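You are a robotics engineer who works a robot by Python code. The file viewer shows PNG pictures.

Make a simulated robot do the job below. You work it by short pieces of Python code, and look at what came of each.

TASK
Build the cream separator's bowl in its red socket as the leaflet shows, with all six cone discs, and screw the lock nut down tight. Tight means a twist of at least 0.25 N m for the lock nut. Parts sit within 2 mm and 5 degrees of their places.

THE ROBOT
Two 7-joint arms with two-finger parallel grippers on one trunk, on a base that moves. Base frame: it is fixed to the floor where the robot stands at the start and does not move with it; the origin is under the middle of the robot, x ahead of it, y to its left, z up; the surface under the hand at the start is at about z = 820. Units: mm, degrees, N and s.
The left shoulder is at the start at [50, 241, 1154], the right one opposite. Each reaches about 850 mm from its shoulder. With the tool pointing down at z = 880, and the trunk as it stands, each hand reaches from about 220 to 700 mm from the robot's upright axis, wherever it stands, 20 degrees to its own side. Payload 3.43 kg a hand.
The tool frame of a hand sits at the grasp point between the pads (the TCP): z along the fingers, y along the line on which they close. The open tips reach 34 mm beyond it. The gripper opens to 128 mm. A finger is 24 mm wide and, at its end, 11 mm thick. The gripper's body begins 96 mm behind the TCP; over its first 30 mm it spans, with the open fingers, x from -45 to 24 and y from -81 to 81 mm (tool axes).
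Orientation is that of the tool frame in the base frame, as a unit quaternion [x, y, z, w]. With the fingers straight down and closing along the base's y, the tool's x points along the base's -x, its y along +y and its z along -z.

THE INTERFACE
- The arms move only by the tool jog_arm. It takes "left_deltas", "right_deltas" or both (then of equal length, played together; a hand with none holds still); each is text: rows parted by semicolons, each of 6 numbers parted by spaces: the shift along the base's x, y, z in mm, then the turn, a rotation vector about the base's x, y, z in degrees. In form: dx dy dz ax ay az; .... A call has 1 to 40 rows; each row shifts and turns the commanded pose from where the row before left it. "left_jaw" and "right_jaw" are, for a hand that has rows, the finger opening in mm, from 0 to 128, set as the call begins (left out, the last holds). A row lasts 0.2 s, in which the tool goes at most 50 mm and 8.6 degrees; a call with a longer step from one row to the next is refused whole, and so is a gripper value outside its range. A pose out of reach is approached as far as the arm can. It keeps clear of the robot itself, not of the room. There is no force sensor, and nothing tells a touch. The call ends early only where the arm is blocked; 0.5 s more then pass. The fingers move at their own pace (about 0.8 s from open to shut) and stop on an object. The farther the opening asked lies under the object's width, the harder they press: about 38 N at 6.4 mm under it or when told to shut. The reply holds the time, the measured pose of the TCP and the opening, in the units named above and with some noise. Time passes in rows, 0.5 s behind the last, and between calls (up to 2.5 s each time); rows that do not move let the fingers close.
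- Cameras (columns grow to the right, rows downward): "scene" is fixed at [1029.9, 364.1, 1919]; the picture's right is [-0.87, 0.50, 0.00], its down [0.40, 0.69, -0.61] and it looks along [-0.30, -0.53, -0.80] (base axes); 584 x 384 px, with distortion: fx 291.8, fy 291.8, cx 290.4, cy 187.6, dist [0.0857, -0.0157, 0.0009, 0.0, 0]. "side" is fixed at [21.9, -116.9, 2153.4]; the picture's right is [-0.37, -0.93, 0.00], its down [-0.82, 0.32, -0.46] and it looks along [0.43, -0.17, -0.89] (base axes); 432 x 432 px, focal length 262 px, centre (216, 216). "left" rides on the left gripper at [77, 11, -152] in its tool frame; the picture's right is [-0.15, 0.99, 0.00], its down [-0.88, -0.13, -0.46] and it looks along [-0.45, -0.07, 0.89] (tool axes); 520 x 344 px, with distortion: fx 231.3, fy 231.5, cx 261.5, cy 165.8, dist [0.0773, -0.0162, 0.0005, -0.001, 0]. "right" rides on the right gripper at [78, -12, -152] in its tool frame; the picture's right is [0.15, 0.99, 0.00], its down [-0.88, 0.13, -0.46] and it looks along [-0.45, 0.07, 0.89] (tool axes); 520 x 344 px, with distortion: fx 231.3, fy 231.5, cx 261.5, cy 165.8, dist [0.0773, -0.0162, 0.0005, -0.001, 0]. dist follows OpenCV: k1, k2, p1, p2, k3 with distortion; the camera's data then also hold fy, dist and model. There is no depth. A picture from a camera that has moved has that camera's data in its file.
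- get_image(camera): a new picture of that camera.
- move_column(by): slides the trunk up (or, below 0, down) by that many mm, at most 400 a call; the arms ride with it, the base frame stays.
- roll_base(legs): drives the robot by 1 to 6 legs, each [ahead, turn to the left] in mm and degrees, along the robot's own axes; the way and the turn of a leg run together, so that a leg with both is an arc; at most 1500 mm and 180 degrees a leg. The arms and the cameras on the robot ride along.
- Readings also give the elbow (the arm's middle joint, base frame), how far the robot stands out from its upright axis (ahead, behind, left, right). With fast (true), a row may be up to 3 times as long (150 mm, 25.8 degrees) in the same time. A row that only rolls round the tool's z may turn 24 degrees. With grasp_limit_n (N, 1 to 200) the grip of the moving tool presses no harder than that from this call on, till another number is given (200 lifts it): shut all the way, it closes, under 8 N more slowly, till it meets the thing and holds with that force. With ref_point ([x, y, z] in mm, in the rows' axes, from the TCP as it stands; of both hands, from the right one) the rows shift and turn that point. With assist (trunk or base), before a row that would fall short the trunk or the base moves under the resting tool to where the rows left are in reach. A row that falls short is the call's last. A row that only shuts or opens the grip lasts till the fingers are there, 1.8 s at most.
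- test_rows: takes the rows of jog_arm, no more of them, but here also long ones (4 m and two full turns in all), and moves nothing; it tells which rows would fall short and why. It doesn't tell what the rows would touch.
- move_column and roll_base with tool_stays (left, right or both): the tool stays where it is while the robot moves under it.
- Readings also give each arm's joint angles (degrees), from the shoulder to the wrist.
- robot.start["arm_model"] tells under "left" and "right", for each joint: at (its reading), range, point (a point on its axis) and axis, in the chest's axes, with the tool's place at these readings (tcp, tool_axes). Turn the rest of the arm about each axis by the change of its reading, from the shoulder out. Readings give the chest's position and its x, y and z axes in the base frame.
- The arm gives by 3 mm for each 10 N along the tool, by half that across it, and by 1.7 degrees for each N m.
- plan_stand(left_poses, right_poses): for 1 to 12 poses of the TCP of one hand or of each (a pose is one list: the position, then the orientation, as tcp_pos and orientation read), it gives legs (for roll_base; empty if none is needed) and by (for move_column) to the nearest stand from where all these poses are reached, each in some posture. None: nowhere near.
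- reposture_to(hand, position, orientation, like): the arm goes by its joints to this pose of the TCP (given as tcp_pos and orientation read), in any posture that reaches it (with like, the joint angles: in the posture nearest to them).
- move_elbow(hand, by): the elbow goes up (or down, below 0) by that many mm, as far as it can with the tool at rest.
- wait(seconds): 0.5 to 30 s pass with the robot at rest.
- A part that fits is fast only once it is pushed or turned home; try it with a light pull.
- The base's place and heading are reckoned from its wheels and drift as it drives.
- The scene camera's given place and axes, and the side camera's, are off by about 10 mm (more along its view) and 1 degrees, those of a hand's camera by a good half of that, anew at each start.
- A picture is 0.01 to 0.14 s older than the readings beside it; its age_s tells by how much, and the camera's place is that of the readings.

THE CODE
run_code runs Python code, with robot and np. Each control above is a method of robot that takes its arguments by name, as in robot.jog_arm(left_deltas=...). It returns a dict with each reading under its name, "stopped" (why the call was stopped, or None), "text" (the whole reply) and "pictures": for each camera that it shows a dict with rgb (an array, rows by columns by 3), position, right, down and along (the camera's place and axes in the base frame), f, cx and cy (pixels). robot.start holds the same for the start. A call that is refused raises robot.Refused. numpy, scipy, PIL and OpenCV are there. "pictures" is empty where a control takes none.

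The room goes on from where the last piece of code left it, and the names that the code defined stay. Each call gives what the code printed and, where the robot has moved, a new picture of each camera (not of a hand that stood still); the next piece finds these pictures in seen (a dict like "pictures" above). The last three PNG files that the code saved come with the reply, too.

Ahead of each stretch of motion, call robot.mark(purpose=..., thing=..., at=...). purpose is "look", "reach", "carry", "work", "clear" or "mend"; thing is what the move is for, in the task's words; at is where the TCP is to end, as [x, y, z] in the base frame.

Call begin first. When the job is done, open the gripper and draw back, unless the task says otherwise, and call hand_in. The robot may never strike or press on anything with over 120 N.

Request:
begin()

```text
The code runs in /workdir/runs/start0.
time_s: 0.0
left_tcp_pos: [385.2, 213.3, 1104.4]
left_orientation: [0.0, 1.0, -0.002, 0.0]
left_finger_gap: 128.1
left_joint angles: [115.5, 49.4, -85.5, 109.5, 114.4, -106.2, 64.4]
left_elbow: [244.3, 462.0, 1248.6]
right_tcp_pos: [429.6, -100.0, 1104.6]
right_orientation: [0.0, 1.0, 0.0, 0.0]
right_finger_gap: 128.1
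right_joint angles: [113.1, 27.4, -85.9, 94.0, -68.1, 102.7, -110.2]
right_elbow: [313.8, -361.4, 1268.6]
trunk travel left (down, up): [-325.0, 76.0]
robot x, y, heading: [0.4, 1.9, -0.0]
stands out: [474.0, 280.0, 526.0, 427.0]
chest position: [0.3, -0.3, 1154.3]
chest axes: [[1.0, 0.0, 0.0], [0.0, 1.0, 0.0], [0.0, 0.0, 1.0]]
at 0 s; pictures: scene, right, left, side
```

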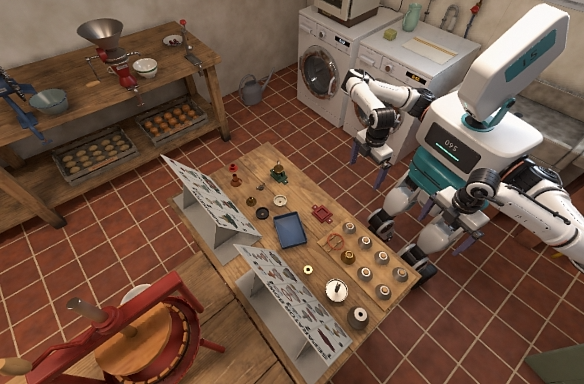

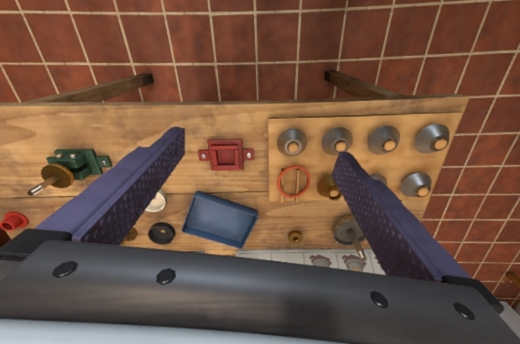

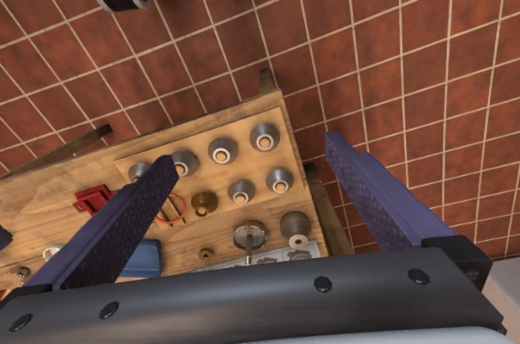

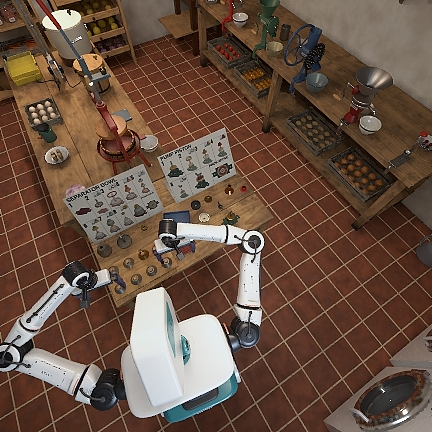

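```python
import numpy as np, cv2
from PIL import Image
print(robot.start.keys())
print(robot.start['text'])
print(robot.start['arm_model'])
P={}
for c in ['scene','side','left','right']:
    r=robot.get_image(camera=c)
    p=r['pictures'][c]
    P[c]=p
    print(c,{k:v for k,v in p.items() if k!='rgb'})
def crop(im,x0,y0,x1,y1,s,name):
    a=im[y0:y1,x0:x1]
    a=cv2.resize(a,None,fx=s,fy=s,interpolation=cv2.INTER_CUBIC)
    Image.fromarray(a).save(name)
crop(P['side']['rgb'],55,150,175,250,9,'a.png')
crop(P['scene']['rgb'],220,180,430,384,5,'b.png')
crop(P['right']['rgb'],180,90,480,290,4,'c.png')
```

```text
dict_keys(['stopped', 'text', 'time_s', 'left_tcp_pos', 'left_orientation', 'left_finger_gap', 'left_joint angles', 'left_elbow', 'right_tcp_pos', 'right_orientation', 'right_finger_gap', 'right_joint angles', 'right_elbow', 'trunk travel left (down, up)', 'robot x, y, heading', 'stands out', 'chest position', 'chest axes', 'pictures', 'arm_model'])
time_s: 0.0
left_tcp_pos: [385.2, 213.3, 1104.4]
left_orientation: [0.0, 1.0, -0.002, 0.0]
left_finger_gap: 128.1
left_joint angles: [115.5, 49.4, -85.5, 109.5, 114.4, -106.2, 64.4]
left_elbow: [244.3, 462.0, 1248.6]
right_tcp_pos: [429.6, -100.0, 1104.6]
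right_orientation: [0.0, 1.0, 0.0, 0.0]
right_finger_gap: 128.1
right_joint angles: [113.1, 27.4, -85.9, 94.0, -68.1, 102.7, -110.2]
right_elbow: [313.8, -361.4, 1268.6]
trunk travel left (down, up): [-325.0, 76.0]
robot x, y, heading: [0.4, 1.9, -0.0]
stands out: [474.0, 280.0, 526.0, 427.0]
chest position: [0.3, -0.3, 1154.3]
chest axes: [[1.0, 0.0, 0.0], [0.0, 1.0, 0.0], [0.0, 0.0, 1.0]]
{'left': {'at': [115.46, 49.36, -85.53, 109.49, 114.38, -106.16, 64.43], 'range': [[-66.0, 170.0], [-23.0, 147.0], [-147.0, 147.0], [2.0, 144.0], [-164.0, 164.0], [-115.0, 115.0], [-172.0, 172.0]], 'point': [[50.0, 176.8, 0.0], [50.0, 241.2, 0.0], [104.7, 311.7, 26.0], [245.3, 463.4, 94.7], [300.7, 390.3, 129.5], [385.6, 213.8, 186.5], [385.6, 213.7, 131.5]], 'axis': [[0.0, -1.0, 0.0], [-0.4299, 0.0, 0.9029], [-0.5881, -0.7588, -0.28], [0.482, -0.0507, -0.8747], [-0.4161, 0.8653, -0.2795], [-0.9013, -0.4333, 0.0004], [-0.0002, 0.0013, 1.0]], 'slides': [False, False, False, False, False, False, False], 'tcp': [385.6, 213.5, -49.5], 'tool_axes': [[-1.0, -0.0019, -0.0002], [-0.0019, 1.0, -0.0013], [0.0002, -0.0013, -1.0]]}, 'right': {'at': [113.07, 27.41, -85.87, 93.97, -68.09, 102.74, -110.16], 'range': [[-66.0, 170.0], [-23.0, 147.0], [-147.0, 147.0], [2.0, 144.0], [-164.0, 164.0], [-115.0, 115.0], [-172.0, 172.0]], 'point': [[50.0, -176.7, 0.0], [50.0, -241.1, 0.0], [126.0, -284.0, 32.4], [311.1, -366.1, 112.8], [360.2, -286.2, 141.3], [428.9, -99.5, 186.5], [429.0, -99.5, 131.5]], 'axis': [[0.0, -1.0, 0.0], [0.3919, 0.0, -0.92], [0.8167, -0.4603, 0.3479], [-0.4214, -0.0639, 0.9046], [0.3367, 0.9152, 0.2214], [-0.9385, 0.3453, -0.0003], [0.0006, 0.0008, -1.0]], 'slides': [False, False, False, False, False, False, False], 'tcp': [429.1, -99.4, -49.5], 'tool_axes': [[-1.0, 0.0007, -0.0006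], [0.0007, 1.0, 0.0008], [0.0006, 0.0008, -1.0]]}}
scene {'position': array([1029.9,  364.1, 1919. ]), 'right': array([-0.8675,  0.4975,  0.    ]), 'down': array([ 0.3957,  0.69  , -0.6061]), 'along': array([-0.3015, -0.5257, -0.7954]), 'f': 291.8, 'cx': 290.4, 'cy': 187.6, 'fy': 291.8, 'dist': array([ 0.0857, -0.0157,  0.0009,  0.    ,  0.    ]), 'model': 'radial', 'age_s': 0.022}
side {'position': array([  21.9, -116.9, 2153.4]), 'right': array([-0.3666, -0.9304,  0.    ]), 'down': array([-0.8242,  0.3247, -0.464 ]), 'along': array([ 0.4317, -0.1701, -0.8858]), 'f': 262.3, 'cx': 216.0, 'cy': 216.0, 'age_s': 0.034}
left {'position': array([ 305.7,  224.7, 1256.8]), 'right': array([ 0.1444,  0.9895, -0.0017]), 'down': array([ 0.8803, -0.1277,  0.4568]), 'along': array([ 0.4519, -0.0674, -0.8896]), 'f': 231.3, 'cx': 261.5, 'cy': 165.8, 'fy': 231.5, 'dist': array([ 0.0773, -0.0162,  0.0005, -0.001 ,  0.    ]), 'model': 'radial', 'age_s': 0.045}
right {'position': array([ 352.2, -111.7, 1255.5]), 'right': array([-1.450e-01,  9.894e-01,  3.000e-04]), 'down': array([0.8807, 0.129 , 0.4558]), 'along': array([ 0.4509,  0.0664, -0.8901]), 'f': 231.3, 'cx': 261.5, 'cy': 165.8, 'fy': 231.5, 'dist': array([ 0.0773, -0.0162,  0.0005, -0.001 ,  0.    ]), 'model': 'radial', 'age_s': 0.051}
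at 0 s; pictures: a.png, b.png, c.png
```

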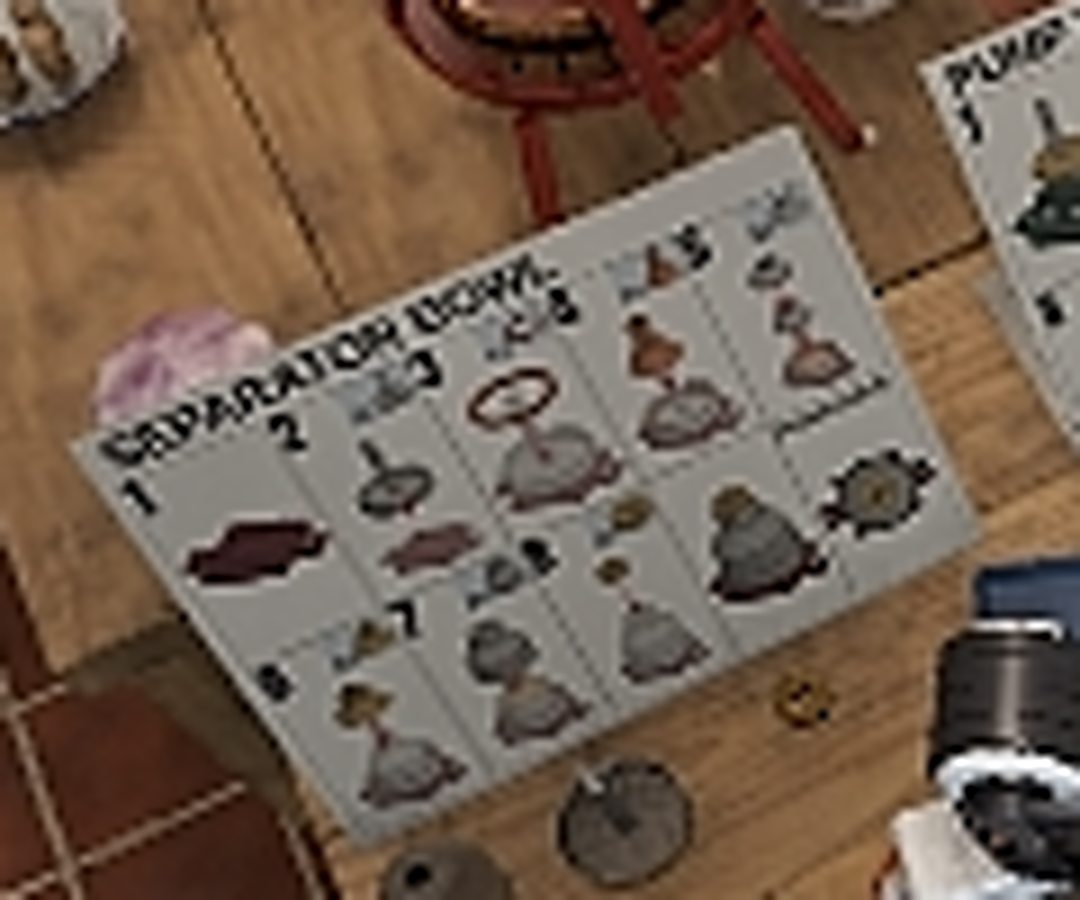

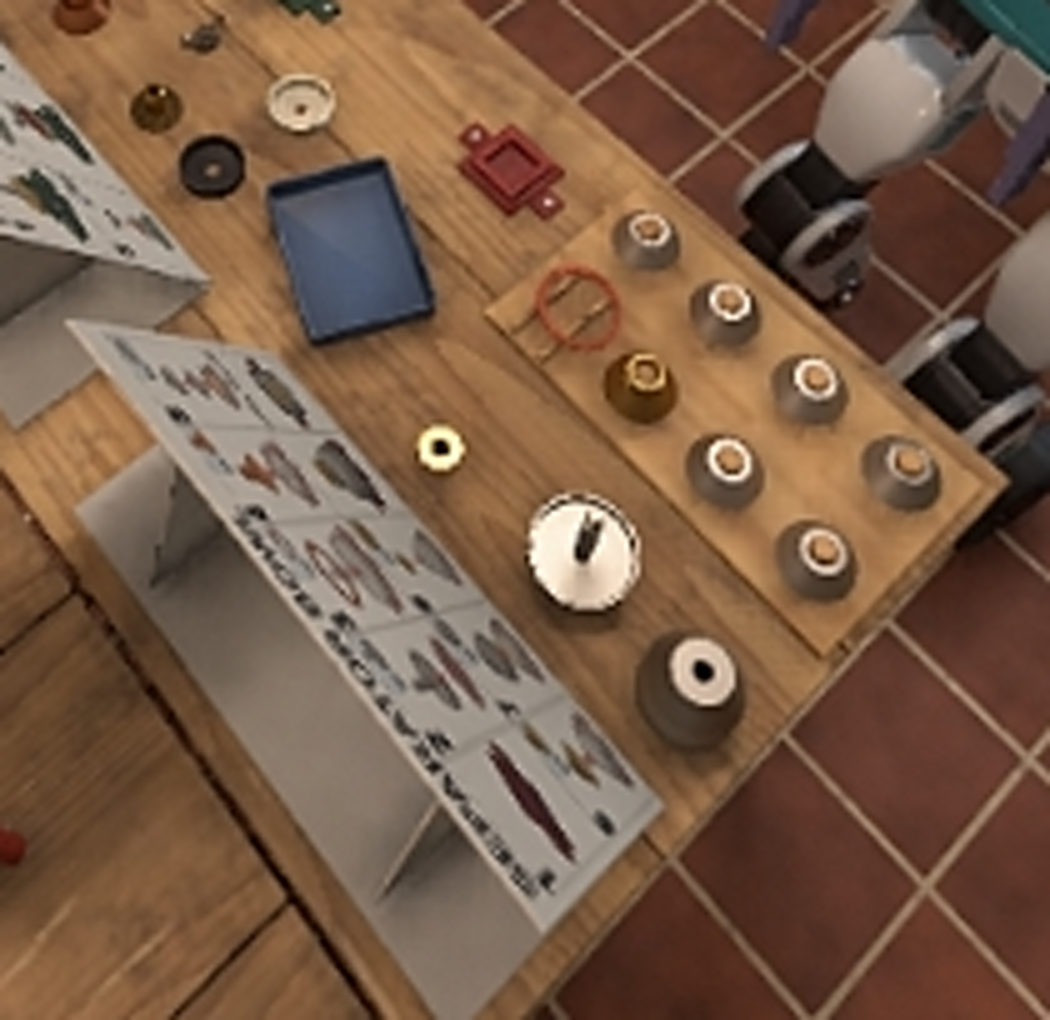

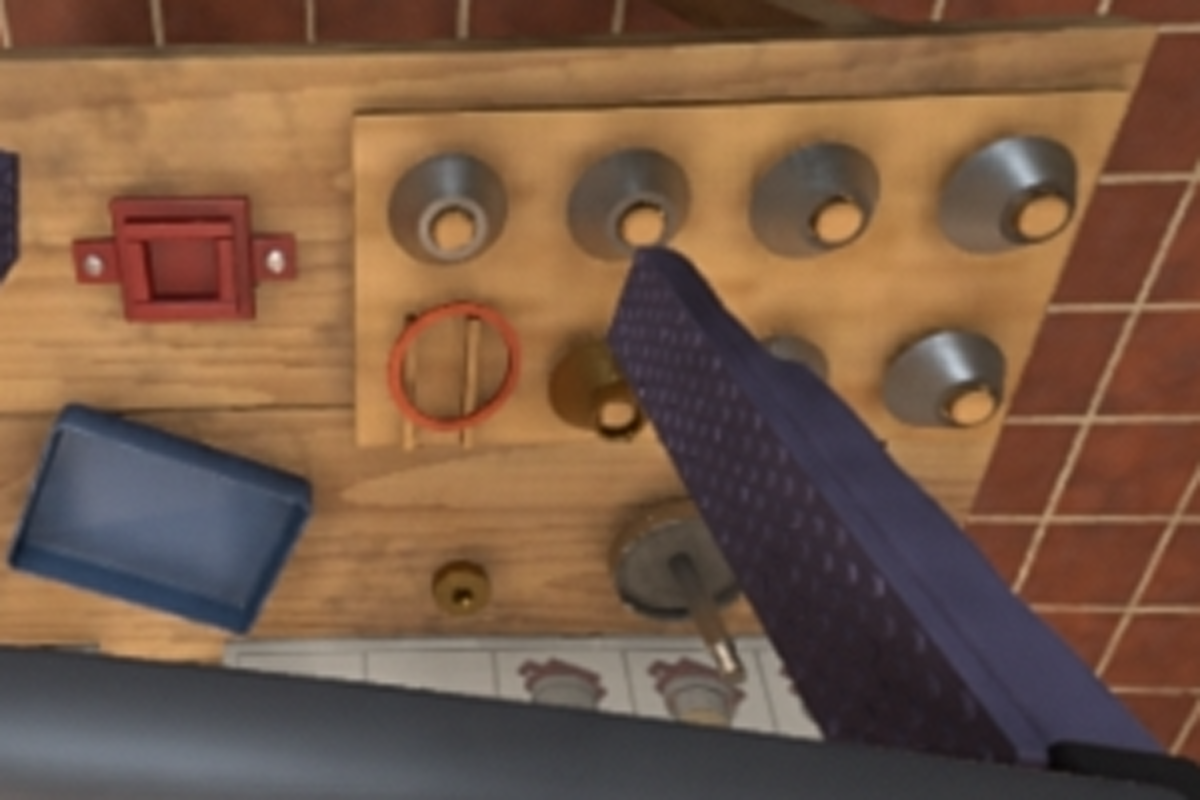

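```python
import time
from scipy.spatial.transform import Rotation as Rot
def avg(c,n=8):
    ims=[];ps=[]
    for i in range(n):
        p=robot.get_image(camera=c)['pictures'][c]
        ims.append(p['rgb'].astype(np.float32)); ps.append(p)
    q=dict(p)
    q['rgb']=np.clip(np.mean(ims,0),0,255).astype(np.uint8)
    q['f32']=np.mean(ims,0)
    for k in ['position','right','down','along']:
        q[k]=np.mean([x[k] for x in ps],0)
    return q
def Kd(p):
    K=np.array([[p['f'],0,p['cx']],[0,p.get('fy',p['f']),p['cy']],[0,0,1.]])
    d=np.array(p.get('dist',np.zeros(5)),float)
    return K,d
def Rm(p):
    R=np.array([p['right'],p['down'],p['along']]).T
    u,s,vt=np.linalg.svd(R); return u@vt
def ray(p,u,v):
    K,d=Kd(p)
    x=cv2.undistortPointsIter(np.array([[[u,v]]],float),K,d,None,None,(3,50,1e-9))[0,0]
    r=Rm(p)@np.array([x[0],x[1],1.]); return r/np.linalg.norm(r)
def onz(p,u,v,z):
    r=ray(p,u,v); o=np.array(p['position'],float)
    return o+r*(z-o[2])/r[2]
def proj(p,X):
    X=np.atleast_2d(np.array(X,float))
    K,d=Kd(p)
    Xc=(X-p['position'])@Rm(p)
    return cv2.projectPoints(Xc,np.zeros(3),np.zeros(3),K,d)[0][:,0]
def tri(obs):
    A=np.zeros((3,3));b=np.zeros(3)
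    for p,u,v in obs:
        r=ray(p,u,v);M=np.eye(3)-np.outer(r,r);A+=M;b+=M@p['position']
    X=np.linalg.solve(A,b)
    return X,[np.round(proj(p,X)[0]-[u,v],1) for p,u,v in obs]
def zoom(p,x0,y0,x1,y1,s,name,grid=10,rot=False,pts=None):
    im=p['rgb'] if isinstance(p,dict) else p
    a=cv2.resize(im[y0:y1,x0:x1],None,fx=s,fy=s,interpolation=cv2.INTER_CUBIC)
    a=np.ascontiguousarray(a)
    if pts is not None:
        for u,v in pts:
            cv2.circle(a,(int(round((u-x0+.5)*s-.5)),int(round((v-y0+.5)*s-.5))),1,(0,255,0),-1)
    if grid:
        for x in range((x0//grid+1)*grid,x1,grid):
            X=int((x-x0+.5)*s); cv2.line(a,(X,0),(X,8),(255,255,0),1); cv2.putText(a,str(x),(X-12,20),0,0.38,(255,255,0),1)
        for y in range((y0//grid+1)*grid,y1,grid):
            Y=int((y-y0+.5)*s); cv2.line(a,(0,Y),(8,Y),(255,255,0),1); cv2.putText(a,str(y),(10,Y+4),0,0.38,(255,255,0),1)
    if rot: a=a[::-1,::-1]
    Image.fromarray(a).save(name)
t=time.time()
S0={c:avg(c,10) for c in ['scene','side','left','right']}
print(time.time()-t)
zoom(S0['side'],60,110,280,310,5,'a.png')
zoom(S0['scene'],160,135,340,275,6,'b.png')
zoom(S0['right'],0,90,280,290,4,'c.png')
```

```text
10.875205755233765
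at 0 s; pictures: a.png, b.png, c.png
```

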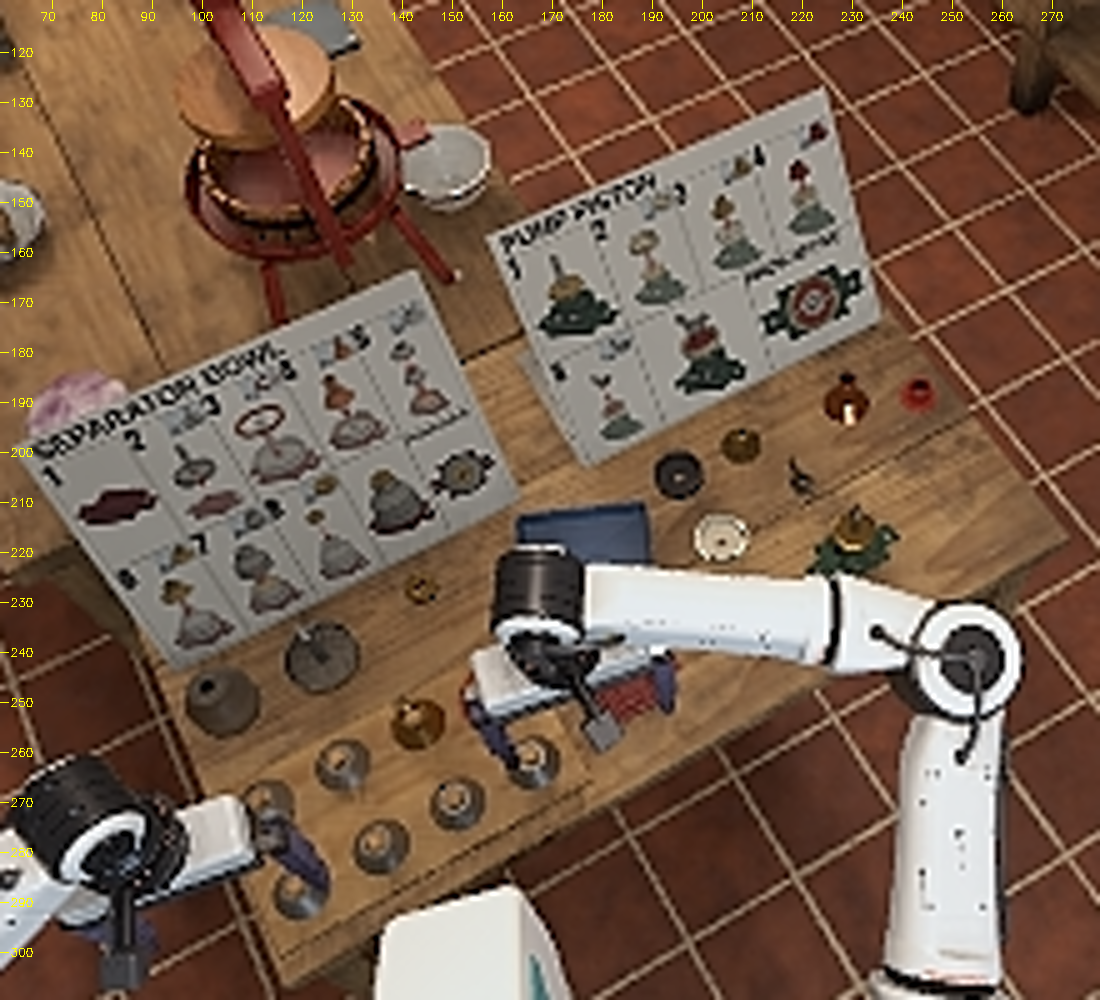

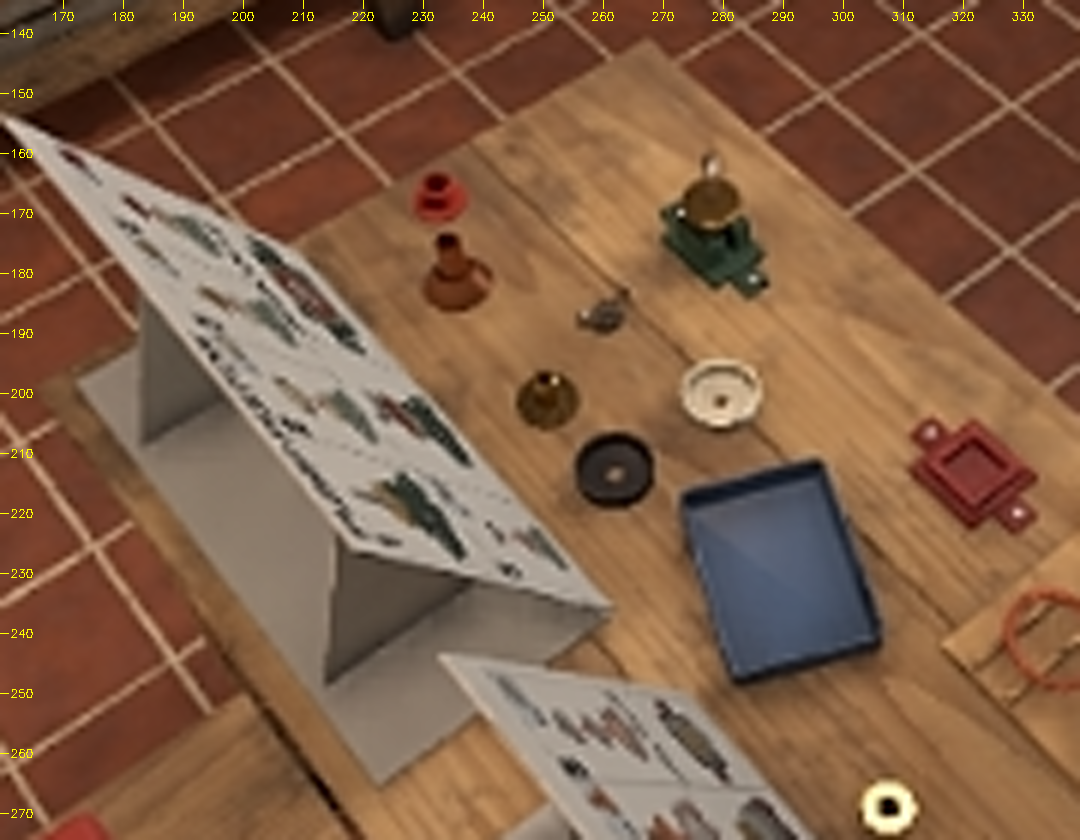

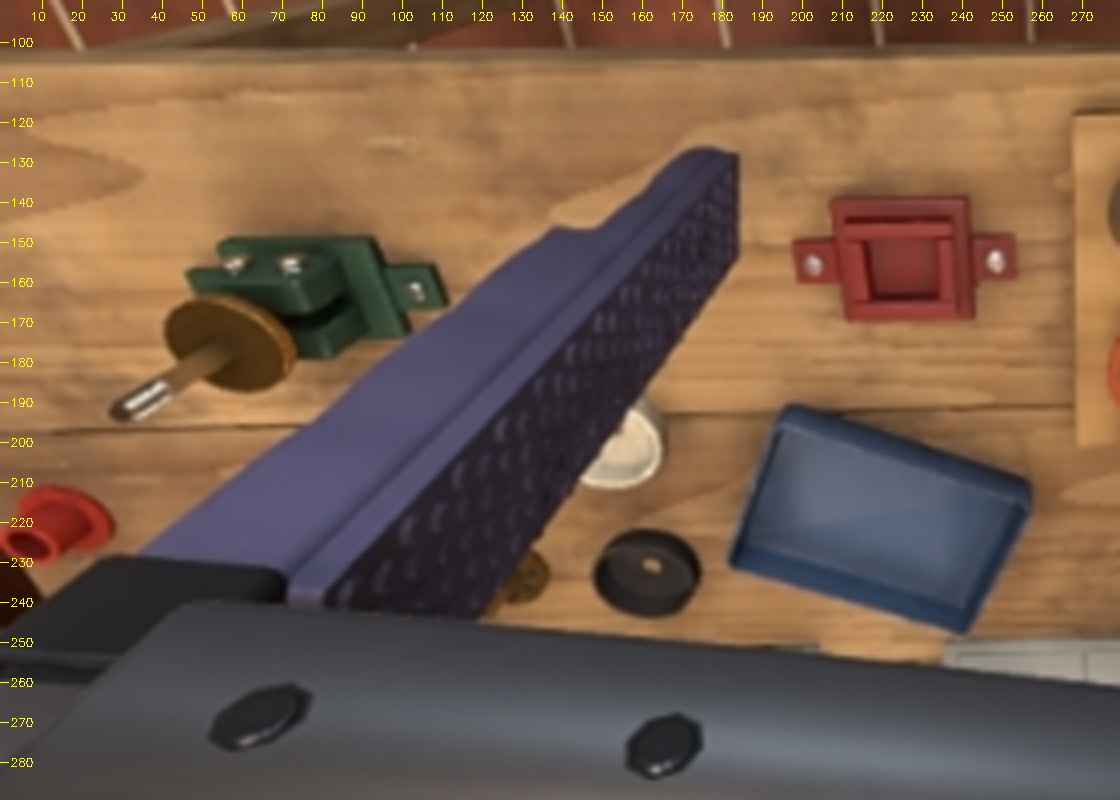

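```python
sc,sd,L0,R0=S0['scene'],S0['side'],S0['left'],S0['right']
zoom(sc,290,195,425,345,7,'a.png')
zoom(L0,60,100,330,280,4,'b.png')
src=np.float32([[62.5,199],[143,163.5],[163.5,208.5],[94.5,243.5]])
W,H=1200,760
M=cv2.getPerspectiveTransform(src,np.float32([[0,0],[W,0],[W,H],[0,H]]))
Image.fromarray(cv2.warpPerspective(sd['rgb'],M,(W,H),flags=cv2.INTER_LANCZOS4)).save('c.png')
print('leaflet TL',tri([(sd,62.5,199),(sc,328.5,366.5)]))
print('leaflet TR',tri([(sd,143,163.5),(sc,233,243.7)]))
print('leaflet BL',tri([(sd,94.5,243.5),(sc,352.5,340.5)]))
print('leaflet BR',tri([(sd,163.5,208.5),(sc,274.5,250),(R0,236,250)]))
print('nut',tri([(sd,144,227),(sc,307.5,269),(R0,295.3,237.5),(L0,206,256)]))
print('dist top',tri([(sd,229,185),(sc,234,174.5)]))
print('sock screws',tri([(sc,314.7,206.3),(R0,203,155.5)]),tri([(sc,329,220),(R0,248.3,154.8)]))
```

```text
leaflet TL (array([ 901.42778259,  326.52416645, 1077.93229893]), [array([ 0.1, -0.1]), array([0.2, 0.2])])
leaflet TR (array([ 975.8279131 ,  -87.44127352, 1074.33996444]), [array([ 0.4, -0.6]), array([1. , 0.7])])
leaflet BL (array([752.92236916, 297.89109175, 829.53321948]), [array([ 0.5, -0.4]), array([0.9, 0.7])])
leaflet BR (array([ 826.67954301, -110.5908901 ,  821.74636481]), [array([0.8, 0.1]), array([1.1, 1.3]), array([-1. ,  1.8])])
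nut (array([750.73664093,  23.61234734, 833.55017602]), [array([ 0.5, -0.7]), array([1.9, 0.1]), array([-2.4,  1.2]), array([ 2.2, -1.1])])
dist top (array([ 818.68854126, -518.03955488,  868.62962658]), [array([ 0.7, -1.3]), array([1.5, 1.2])])
sock screws (array([ 569.89480381, -208.29213464,  820.26866777]), [array([1.1, 1.1]), array([-3.3,  1. ])]) (array([ 554.2550096 , -116.41114518,  822.78397386]), [array([1.5, 1. ]), array([-3.4,  1.3])])
at 0 s; pictures: a.png, b.png, c.png
```

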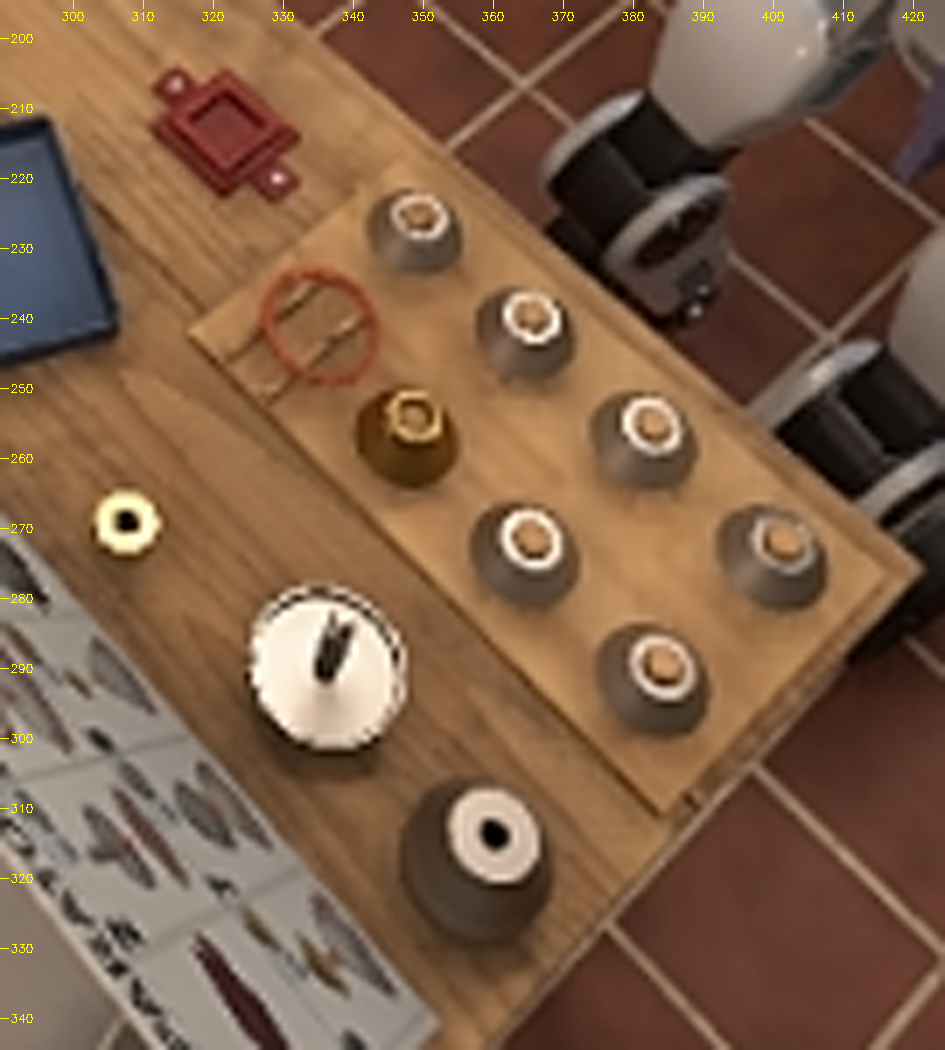

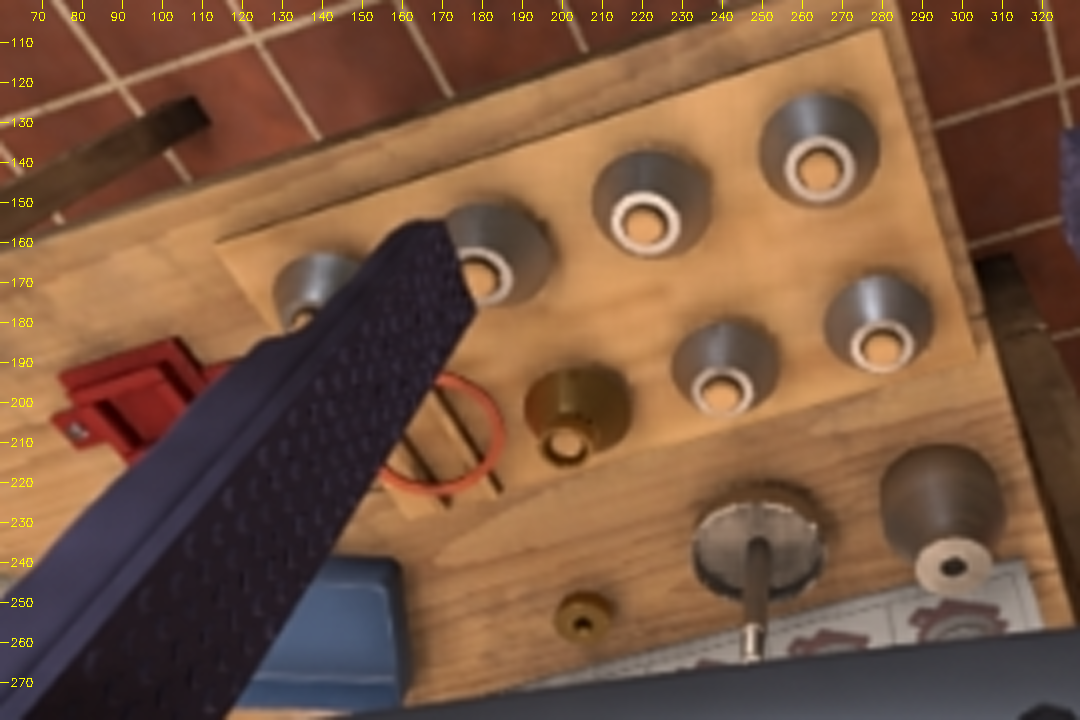

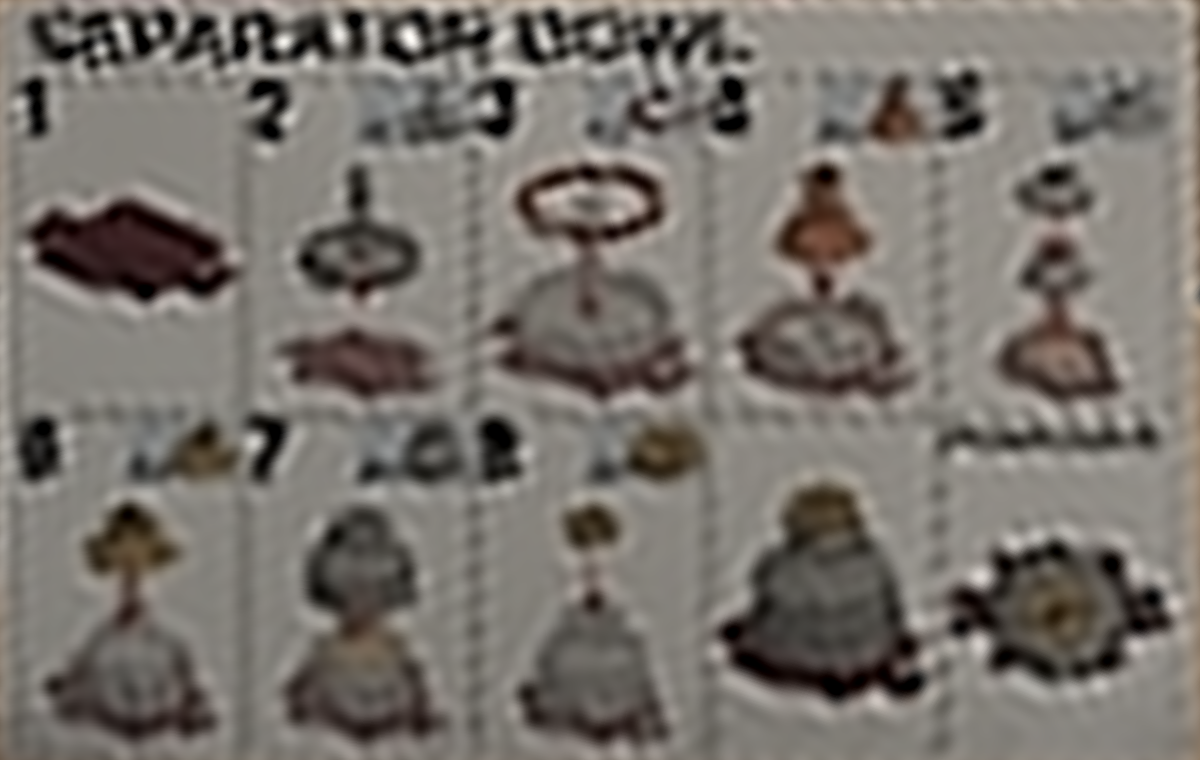

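```python
zoom(sc,340,100,520,300,5,'a.png')
zoom(R0,250,50,490,280,4,'b.png')
zoom(sd,85,215,200,320,9,'c.png',grid=5)
for n,(u,v) in dict(FL=(421.5,276),FR=(267.5,141)).items(): print(n,onz(sc,u,v,820))
print('FL',onz(R0,469,97,820),onz(L0,282,89,820))
print('legs',onz(R0,150,78,0),onz(R0,330,76,0),onz(L0,108,128,0),onz(L0,265,72,0))
print('wheels',onz(sc,378,222,100),onz(sc,388,232,60),onz(sc,415,262,100),onz(sc,425,275,60))
```

```text
FL [392.47044479 247.71012836 820.        ]
FR [ 563.38046057 -696.84107903  820.        ]
FL [385.23327261 262.63541598 820.        ] [379.12998844 250.60952096 820.        ]
legs [ 581.4577451  -640.31994203    0.        ] [437.46867263 249.05719968   0.        ] [ 592.86901525 -668.8753126     0.        ] [424.44332525 223.16268793   0.        ]
wheels [ -48.37132529 -259.87432806  100.        ] [ -79.23645977 -175.80422141   60.        ] [-57.23314143  85.29474623 100.        ] [-72.36696393 173.018524    60.        ]
at 0 s; pictures: a.png, b.png, c.png
```

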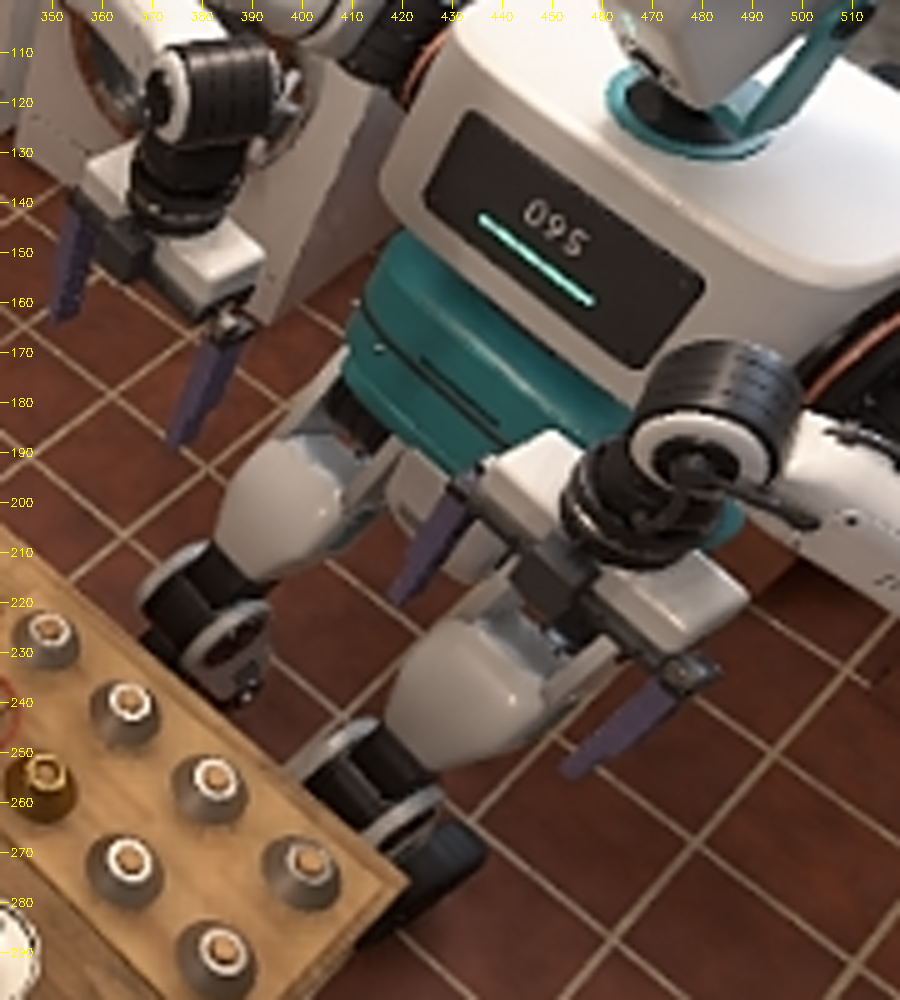

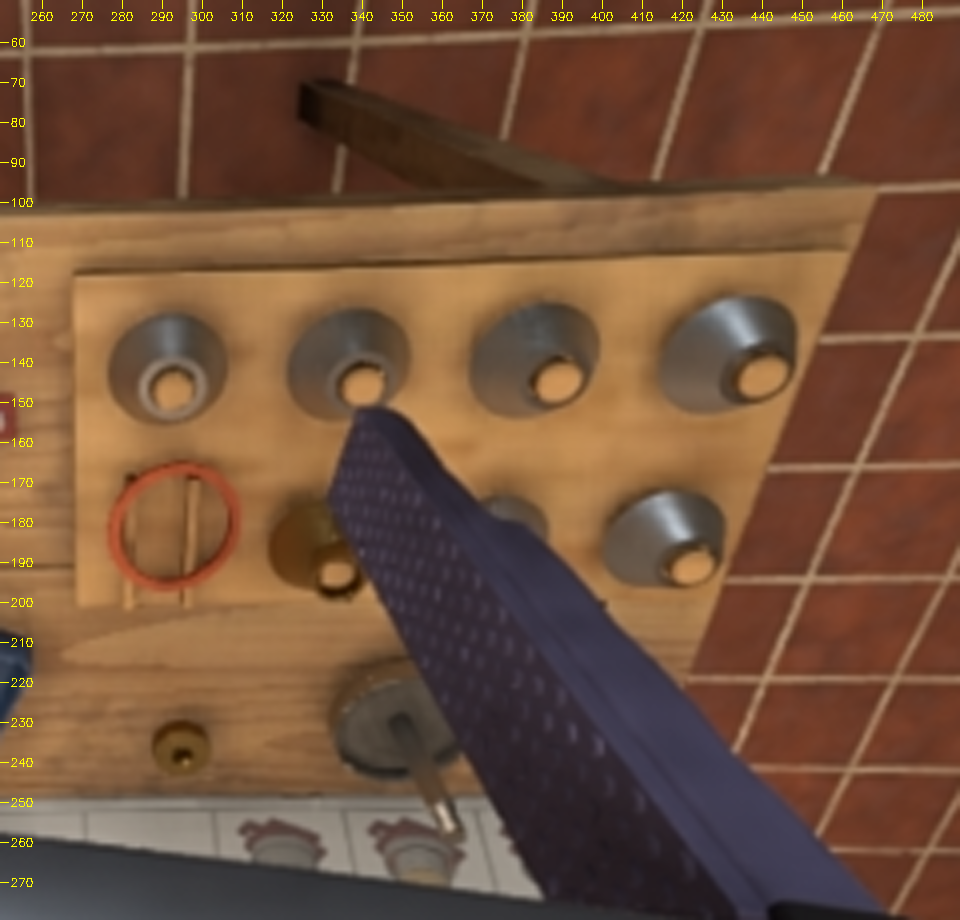

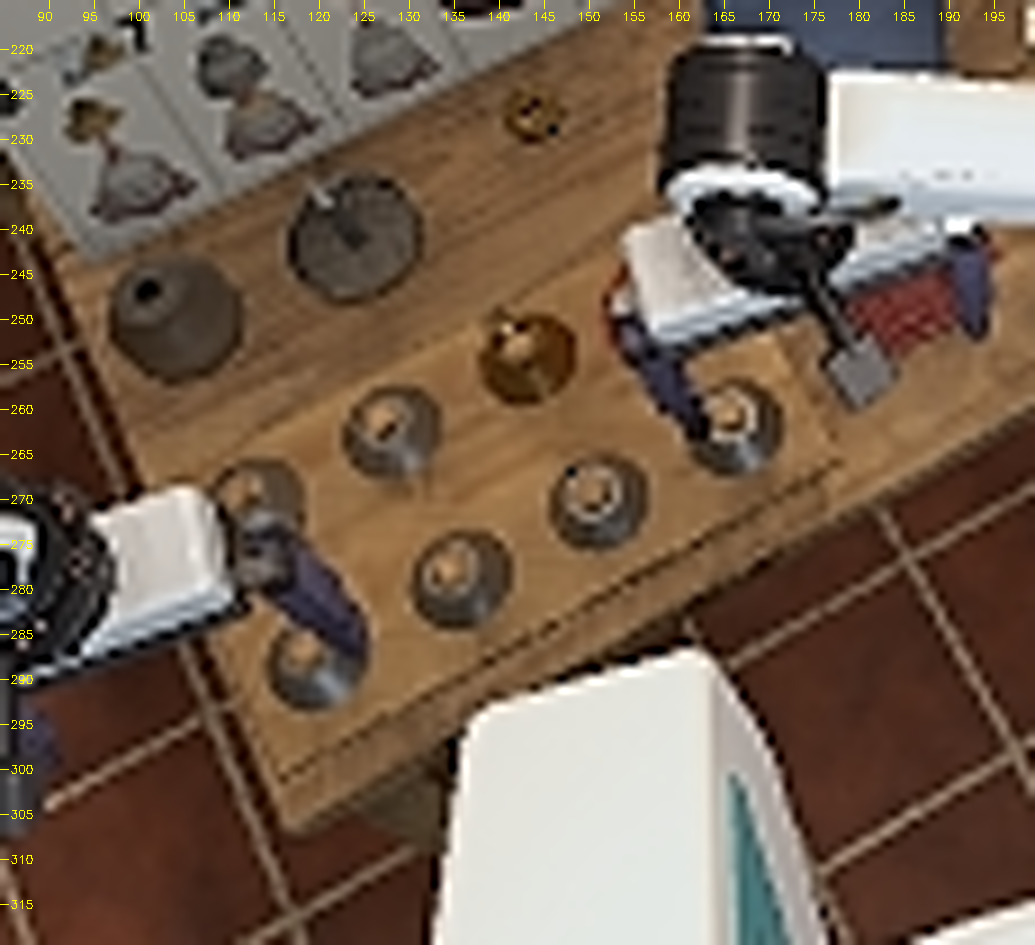

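```python
from scipy.optimize import least_squares
O={'scene':dict(d1=(349.3,225.4),d2=(365.6,239.7),d3=(382.8,255.3),d4=(401.5,272.2),d5=(365.5,271.6),d6=(384.1,289.6),top=(348.8,254.0),hood=(360.2,313.7),nut=(307.7,269.0),ring=(335.2,241.3),sb=(336.4,291),s1=(314.7,206.3),s2=(329.1,219.9),FL=(421.5,276),TL=(328.5,366.5),TR=(233,243.7),BL=(352.5,340.5),BR=(274.5,250),dist=(234,174.5),FR=(267.5,141),red=(232.3,165),white=(279.6,201.2),black=(262,213.2),b1=(316.5,241.7),b2=(384,311)),
'right':dict(d1=(292.8,147.0),d2=(340.4,145.8),d3=(389.1,144.9),d4=(439.9,143.5),d6=(422.3,191.0),top=(333.6,192.4),ring=(293.1,181.0),nut=(295.4,238.6),sb=(349.8,230.5),s1=(203,155.5),s2=(248.3,154.8),FL=(469,98),BR=(236,250),red=(6,225.5),black=(162.5,231),b1=(268.8,200.8),b3=(268.3,118),b4=(461,112.3)),
'left':dict(d2=(179,168.5),d3=(220.7,155.5),d4=(264.2,142.3),d5=(240,198.5),d6=(280,186.5),top=(201.2,210.2),hood=(297.9,241.2),nut=(205.3,255.4),sb=(249,236.5),s1=(79,207.3),BL=(315.5,239.8),b1=(162,229),b2=(304,189),b3=(113.5,160),b4=(280,106.5)),
'side':dict(d1=(165.6,260.8),d2=(150,269.3),d3=(134.4,277.3),d4=(118.2,286.8),d5=(126.7,261),d6=(111.8,268.8),top=(141.8,252.6),hood=(100.8,246.7),nut=(143.4,227),sb=(123.8,240.6),TL=(62.5,199),TR=(143,163.5),BL=(94.5,243.5),BR=(163.5,208.5),dist=(229,185),FR=(274,217),FL=(116,307),red=(243.8,187),white=(203.6,217.2),black=(195.4,204.8))}
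def corr(p,d):
    q=dict(p);R=Rm(p)@Rot.from_rotvec(np.radians(d[3:])).as_matrix()
    q['position']=p['position']+Rm(p)@d[:3]; q['right'],q['down'],q['along']=R.T
    return q
cams=list(O); names=sorted({k for c in O for k in O[c]})
X0=np.array([tri([(S0[c],*O[c][n]) for c in cams if n in O[c]])[0] for n in names])
def res(x):
    D=x[:24].reshape(4,6);X=x[24:].reshape(-1,3);r=[]
    for i,c in enumerate(cams):
        q=corr(S0[c],D[i]); ks=list(O[c])
        r.append(((proj(q,X[[names.index(k) for k in ks]])-np.array([O[c][k] for k in ks]))/0.4).ravel())
        s=np.array([6,6,10,.6,.6,.6])*(1 if c in('scene','side') else .55)
        r.append(D[i]/s)
    return np.concatenate(r)
sol=least_squares(res,np.r_[np.zeros(24),X0.ravel()],loss='soft_l1')
D0=sol.x[:24].reshape(4,6);XB=dict(zip(names,sol.x[24:].reshape(-1,3)))
np.set_printoptions(precision=2,suppress=True,linewidth=160)
print(D0,np.std(sol.fun))
for n in names: print(n,XB[n])
def qdown(yaw): return (Rot.from_euler('z',yaw,degrees=True)*Rot.from_quat([0,1,0,0])).as_quat()
q=list(qdown(10))
S=(XB['s1']+XB['s2'])/2
lp=[[*XB[k][:2],z]+q for k,z in [('hood',880),('hood',1000),('sb',880),('d4',880),('d1',880),('nut',860)]]+[[S[0],S[1],880]+q,[S[0],S[1],1020]+q]
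rp=[[*XB['dist'][:2],880]+q,[S[0],S[1],880]+q,[S[0],S[1],1020]+q]
print(robot.plan_stand(left_poses=[[float(v) for v in p] for p in lp],right_poses=[[float(v) for v in p] for p in rp]))
```

```text
[[ 0.75 -1.34  7.97  0.11  0.84  0.1 ]
 [-2.34 -0.83 -2.94 -0.17  0.02 -0.51]
 [ 5.56  0.44  1.35  0.01  0.02  0.21]
 [-0.04 -1.4   1.34 -0.01  0.09 -0.54]] 0.526530066380842
BL [740.94 297.56 833.18]
BR [ 811.9  -108.94  833.44]
FL [382.69 253.71 828.07]
FR [ 543.77 -679.91  829.09]
TL [ 890.48  325.55 1080.26]
TR [ 961.84  -84.21 1082.97]
b1 [648.25 -53.24 837.54]
b2 [590.02 280.32 835.09]
b3 [465.04 -85.37 837.1 ]
b4 [407.37 248.93 834.62]
black [ 776.1  -287.81  832.04]
d1 [501.78 -35.16 869.79]
d2 [486.3   48.06 870.37]
d3 [472.   130.52 870.46]
d4 [457.36 213.01 870.55]
d5 [569.98 147.48 870.26]
d6 [554.55 230.02 869.43]
dist [ 803.46 -507.01  885.32]
hood [684.5  252.25 886.89]
nut [741.23  26.34 843.28]
red [ 778.96 -593.53  854.17]
ring [584.74 -13.66 847.21]
s1 [ 559.89 -200.84  838.41]
s2 [ 544.42 -112.36  837.78]
sb [695.84 143.6  844.65]
top [583.31  64.39 873.59]
white [ 680.61 -303.23  837.83]
{'stopped': None, 'text': 'legs: [[0.0, -36.9], [375.0, 0.0], [0.0, 51.9]]\nby: 0.0', 'legs': [[0.0, -36.9], [375.0, 0.0], [0.0, 51.9]], 'by': 0.0, 'pictures': {}}
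at 0 s; pictures: scene, side
```

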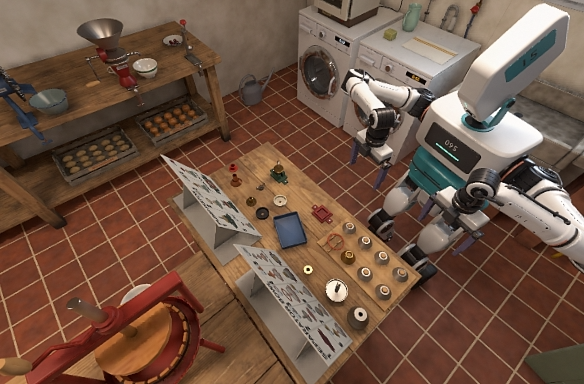

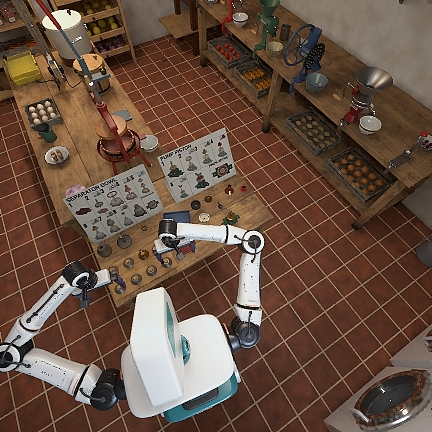

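```python
def ony(p,u,v,y):
    r=ray(p,u,v); o=np.array(p['position'],float); return o+r*(y-o[1])/r[1]
scc=corr(sc,D0[0]); sdc=corr(sd,D0[3])
for n,(u,v,y) in dict(disp=(451,147,0),belly=(431,177,0),bellylow=(428,191,0),hip=(421,200,0),hip2=(432,210,0),kneeR=(380,218,-130),kneeL=(413,252,130),thighR=(394,200,-130),thighL=(431,237,130)).items(): print(n,ony(scc,u,v,y))
AM=robot.start['arm_model']
def fk(h,q,full=False):
    m=AM[h];R=np.eye(3);t=np.zeros(3);pts=[]
    for i in range(7):
        a=np.array(m['axis'][i]);a/=np.linalg.norm(a);p=np.array(m['point'][i])
        pts.append(R@p+t)
        Ri=Rot.from_rotvec(a*np.radians(q[i]-m['at'][i])).as_matrix()
        t=t+R@(p-Ri@p);R=R@Ri
    T=R@np.array(m['tcp'])+t; A=R@np.array(m['tool_axes']).T
    return (T,A,pts) if full else (T,A)
def ik(h,pos,Rt,stand,q0=None,cz=1154.3):
    Rb=Rot.from_euler('z',stand[2],degrees=True).as_matrix()
    p=Rb.T@(np.array(pos)-[stand[0],stand[1],cz]);Rr=Rb.T@Rt
    rg=np.array(AM[h]['range']); q0=np.array(AM[h]['at'] if q0 is None else q0)
    def f(q):
        T,A=fk(h,q)
        return np.r_[T-p,200*Rot.from_matrix(A@Rr.T).as_rotvec(),0.01*(q-q0)]
    s=least_squares(f,np.clip(q0,rg[:,0]+3,rg[:,1]-3),bounds=(rg[:,0]+2,rg[:,1]-2))
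    return np.round(s.x),round(np.linalg.norm(s.fun[:6]),1)
def Rdown(yaw,tilt=0):
    return (Rot.from_euler('z',yaw,degrees=True)*Rot.from_euler('y',-tilt,degrees=True)*Rot.from_quat([0,1,0,0])).as_matrix()
for stand in [(190,-215,10),(200,-190,5)]:
    print(stand)
    for h,k,z in [('left','hood',870),('left','hood',1000),('left','sb',880),('left','d4',870),('left','d1',870),('left','S',880),('left','S',1010),('left','nut',860),('right','dist',890),('right','S',880),('right','S',1010),('right','nut',860)]:
        xy=S[:2] if k=='S' else XB[k][:2]
        print(h,k,z,*ik(h,[*xy,z],Rdown(10),stand))
```

```text
disp [ 150.35    0.   1170.51]
belly [ 157.4     0.   1008.97]
bellylow [106.43   0.   882.12]
hip [117.22   0.   821.31]
hip2 [-75.18   0.   591.87]
kneeR [ 135.3  -130.    495.78]
kneeL [197.34 130.   607.55]
thighR [  86.25 -130.    637.84]
thighL [123.69 130.   689.71]
(190, -215, 10)
left hood 870 [  90.   46. -100.   65.   94.  -81.   18.] 0.0
left hood 1000 [103.  45. -97.  63.  97. -96.  18.] 0.0
left sb 880 [  91.   38. -100.   74.   93.  -82.   35.] 0.0
left d4 870 [  95.   85. -105.  124.   85.  -81.   40.] 0.0
left d1 870 [ 89.  39. -99. 125.  84. -82.  87.] 0.0
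left S 880 [ 91.  13. -98. 105.  89. -82.  92.] 0.0
left S 1010 [107.  14. -91. 103. 107. -90.  89.] 0.0
left nut 860 [  89.   19. -100.   61.   94.  -80.   41.] 0.0
right dist 890 [  92.   50. -100.   68.  -86.   83. -162.] 0.0
right S 880 [ 92.  15. -99. 107. -91.  81. -89.] 0.0
right S 1010 [106.  16. -90. 104. -74.  90. -91.] 0.0
right nut 860 [  83.  -21.  -90.   27.  -96.   77. -131.] 38.6
(200, -190, 5)
left hood 870 [  91.   56. -101.   78.   93.  -80.   26.] 0.0
left hood 1000 [104.  56. -96.  77.  96. -97.  26.] 0.0
left sb 880 [  92.   47. -100.   85.   92.  -82.   43.] 0.0
left d4 870 [  95.   94. -106.  133.   82.  -82.   44.] 0.0
left d1 870 [ 89.  40. -99. 131.  83. -83.  96.] 0.0
left S 880 [ 91.  15. -98. 109.  88. -82.  99.] 0.0
left S 1010 [108.  15. -91. 107. 107. -89.  96.] 0.0
left nut 860 [  89.   27. -100.   72.   93.  -80.   50.] 0.0
right dist 890 [  92.   45.  -99.   64.  -85.   83. -166.] 0.0
right S 880 [ 92.  14. -99. 108. -91.  81. -91.] 0.0
right S 1010 [106.  14. -89. 106. -74.  90. -93.] 0.0
right nut 860 [  83.  -21.  -90.   33.  -96.   77. -130.] 39.7
at 0 s; pictures: none, as the robot has not moved
```

```python
robot.mark(purpose="reach",thing="separator bowl parts on the bench",at=[530,60,1104])
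r=robot.roll_base(legs=[[0,-48.5],[288,0],[0,58.5]])
print(r['text'])
```

```text
time_s: 7.0
left_tcp_pos: [536.8, 57.3, 1104.3]
left_orientation: [-0.081, 0.997, 0.0, 0.001]
left_finger_gap: 128.1
left_joint angles: [115.3, 49.4, -85.4, 109.5, 114.3, -106.2, 64.4]
left_elbow: [360.4, 280.6, 1248.6]
right_tcp_pos: [631.7, -244.2, 1104.3]
right_orientation: [-0.08, 0.997, 0.0, 0.0]
right_finger_gap: 128.1
right_joint angles: [113.0, 27.3, -85.8, 93.9, -68.2, 102.8, -110.2]
right_elbow: [557.6, -527.7, 1268.3]
trunk travel left (down, up): [-325.0, 76.0]
robot x, y, heading: [191.5, -213.8, 9.3]
stands out: [474.0, 280.0, 526.0, 426.0]
chest position: [190.7, -214.1, 1153.6]
chest axes: [[0.9874, 0.1585, 0.0], [-0.1585, 0.9874, -0.0001], [0.0, 0.0001, 1.0]]
at 7 s; pictures: scene, right, left, side
```

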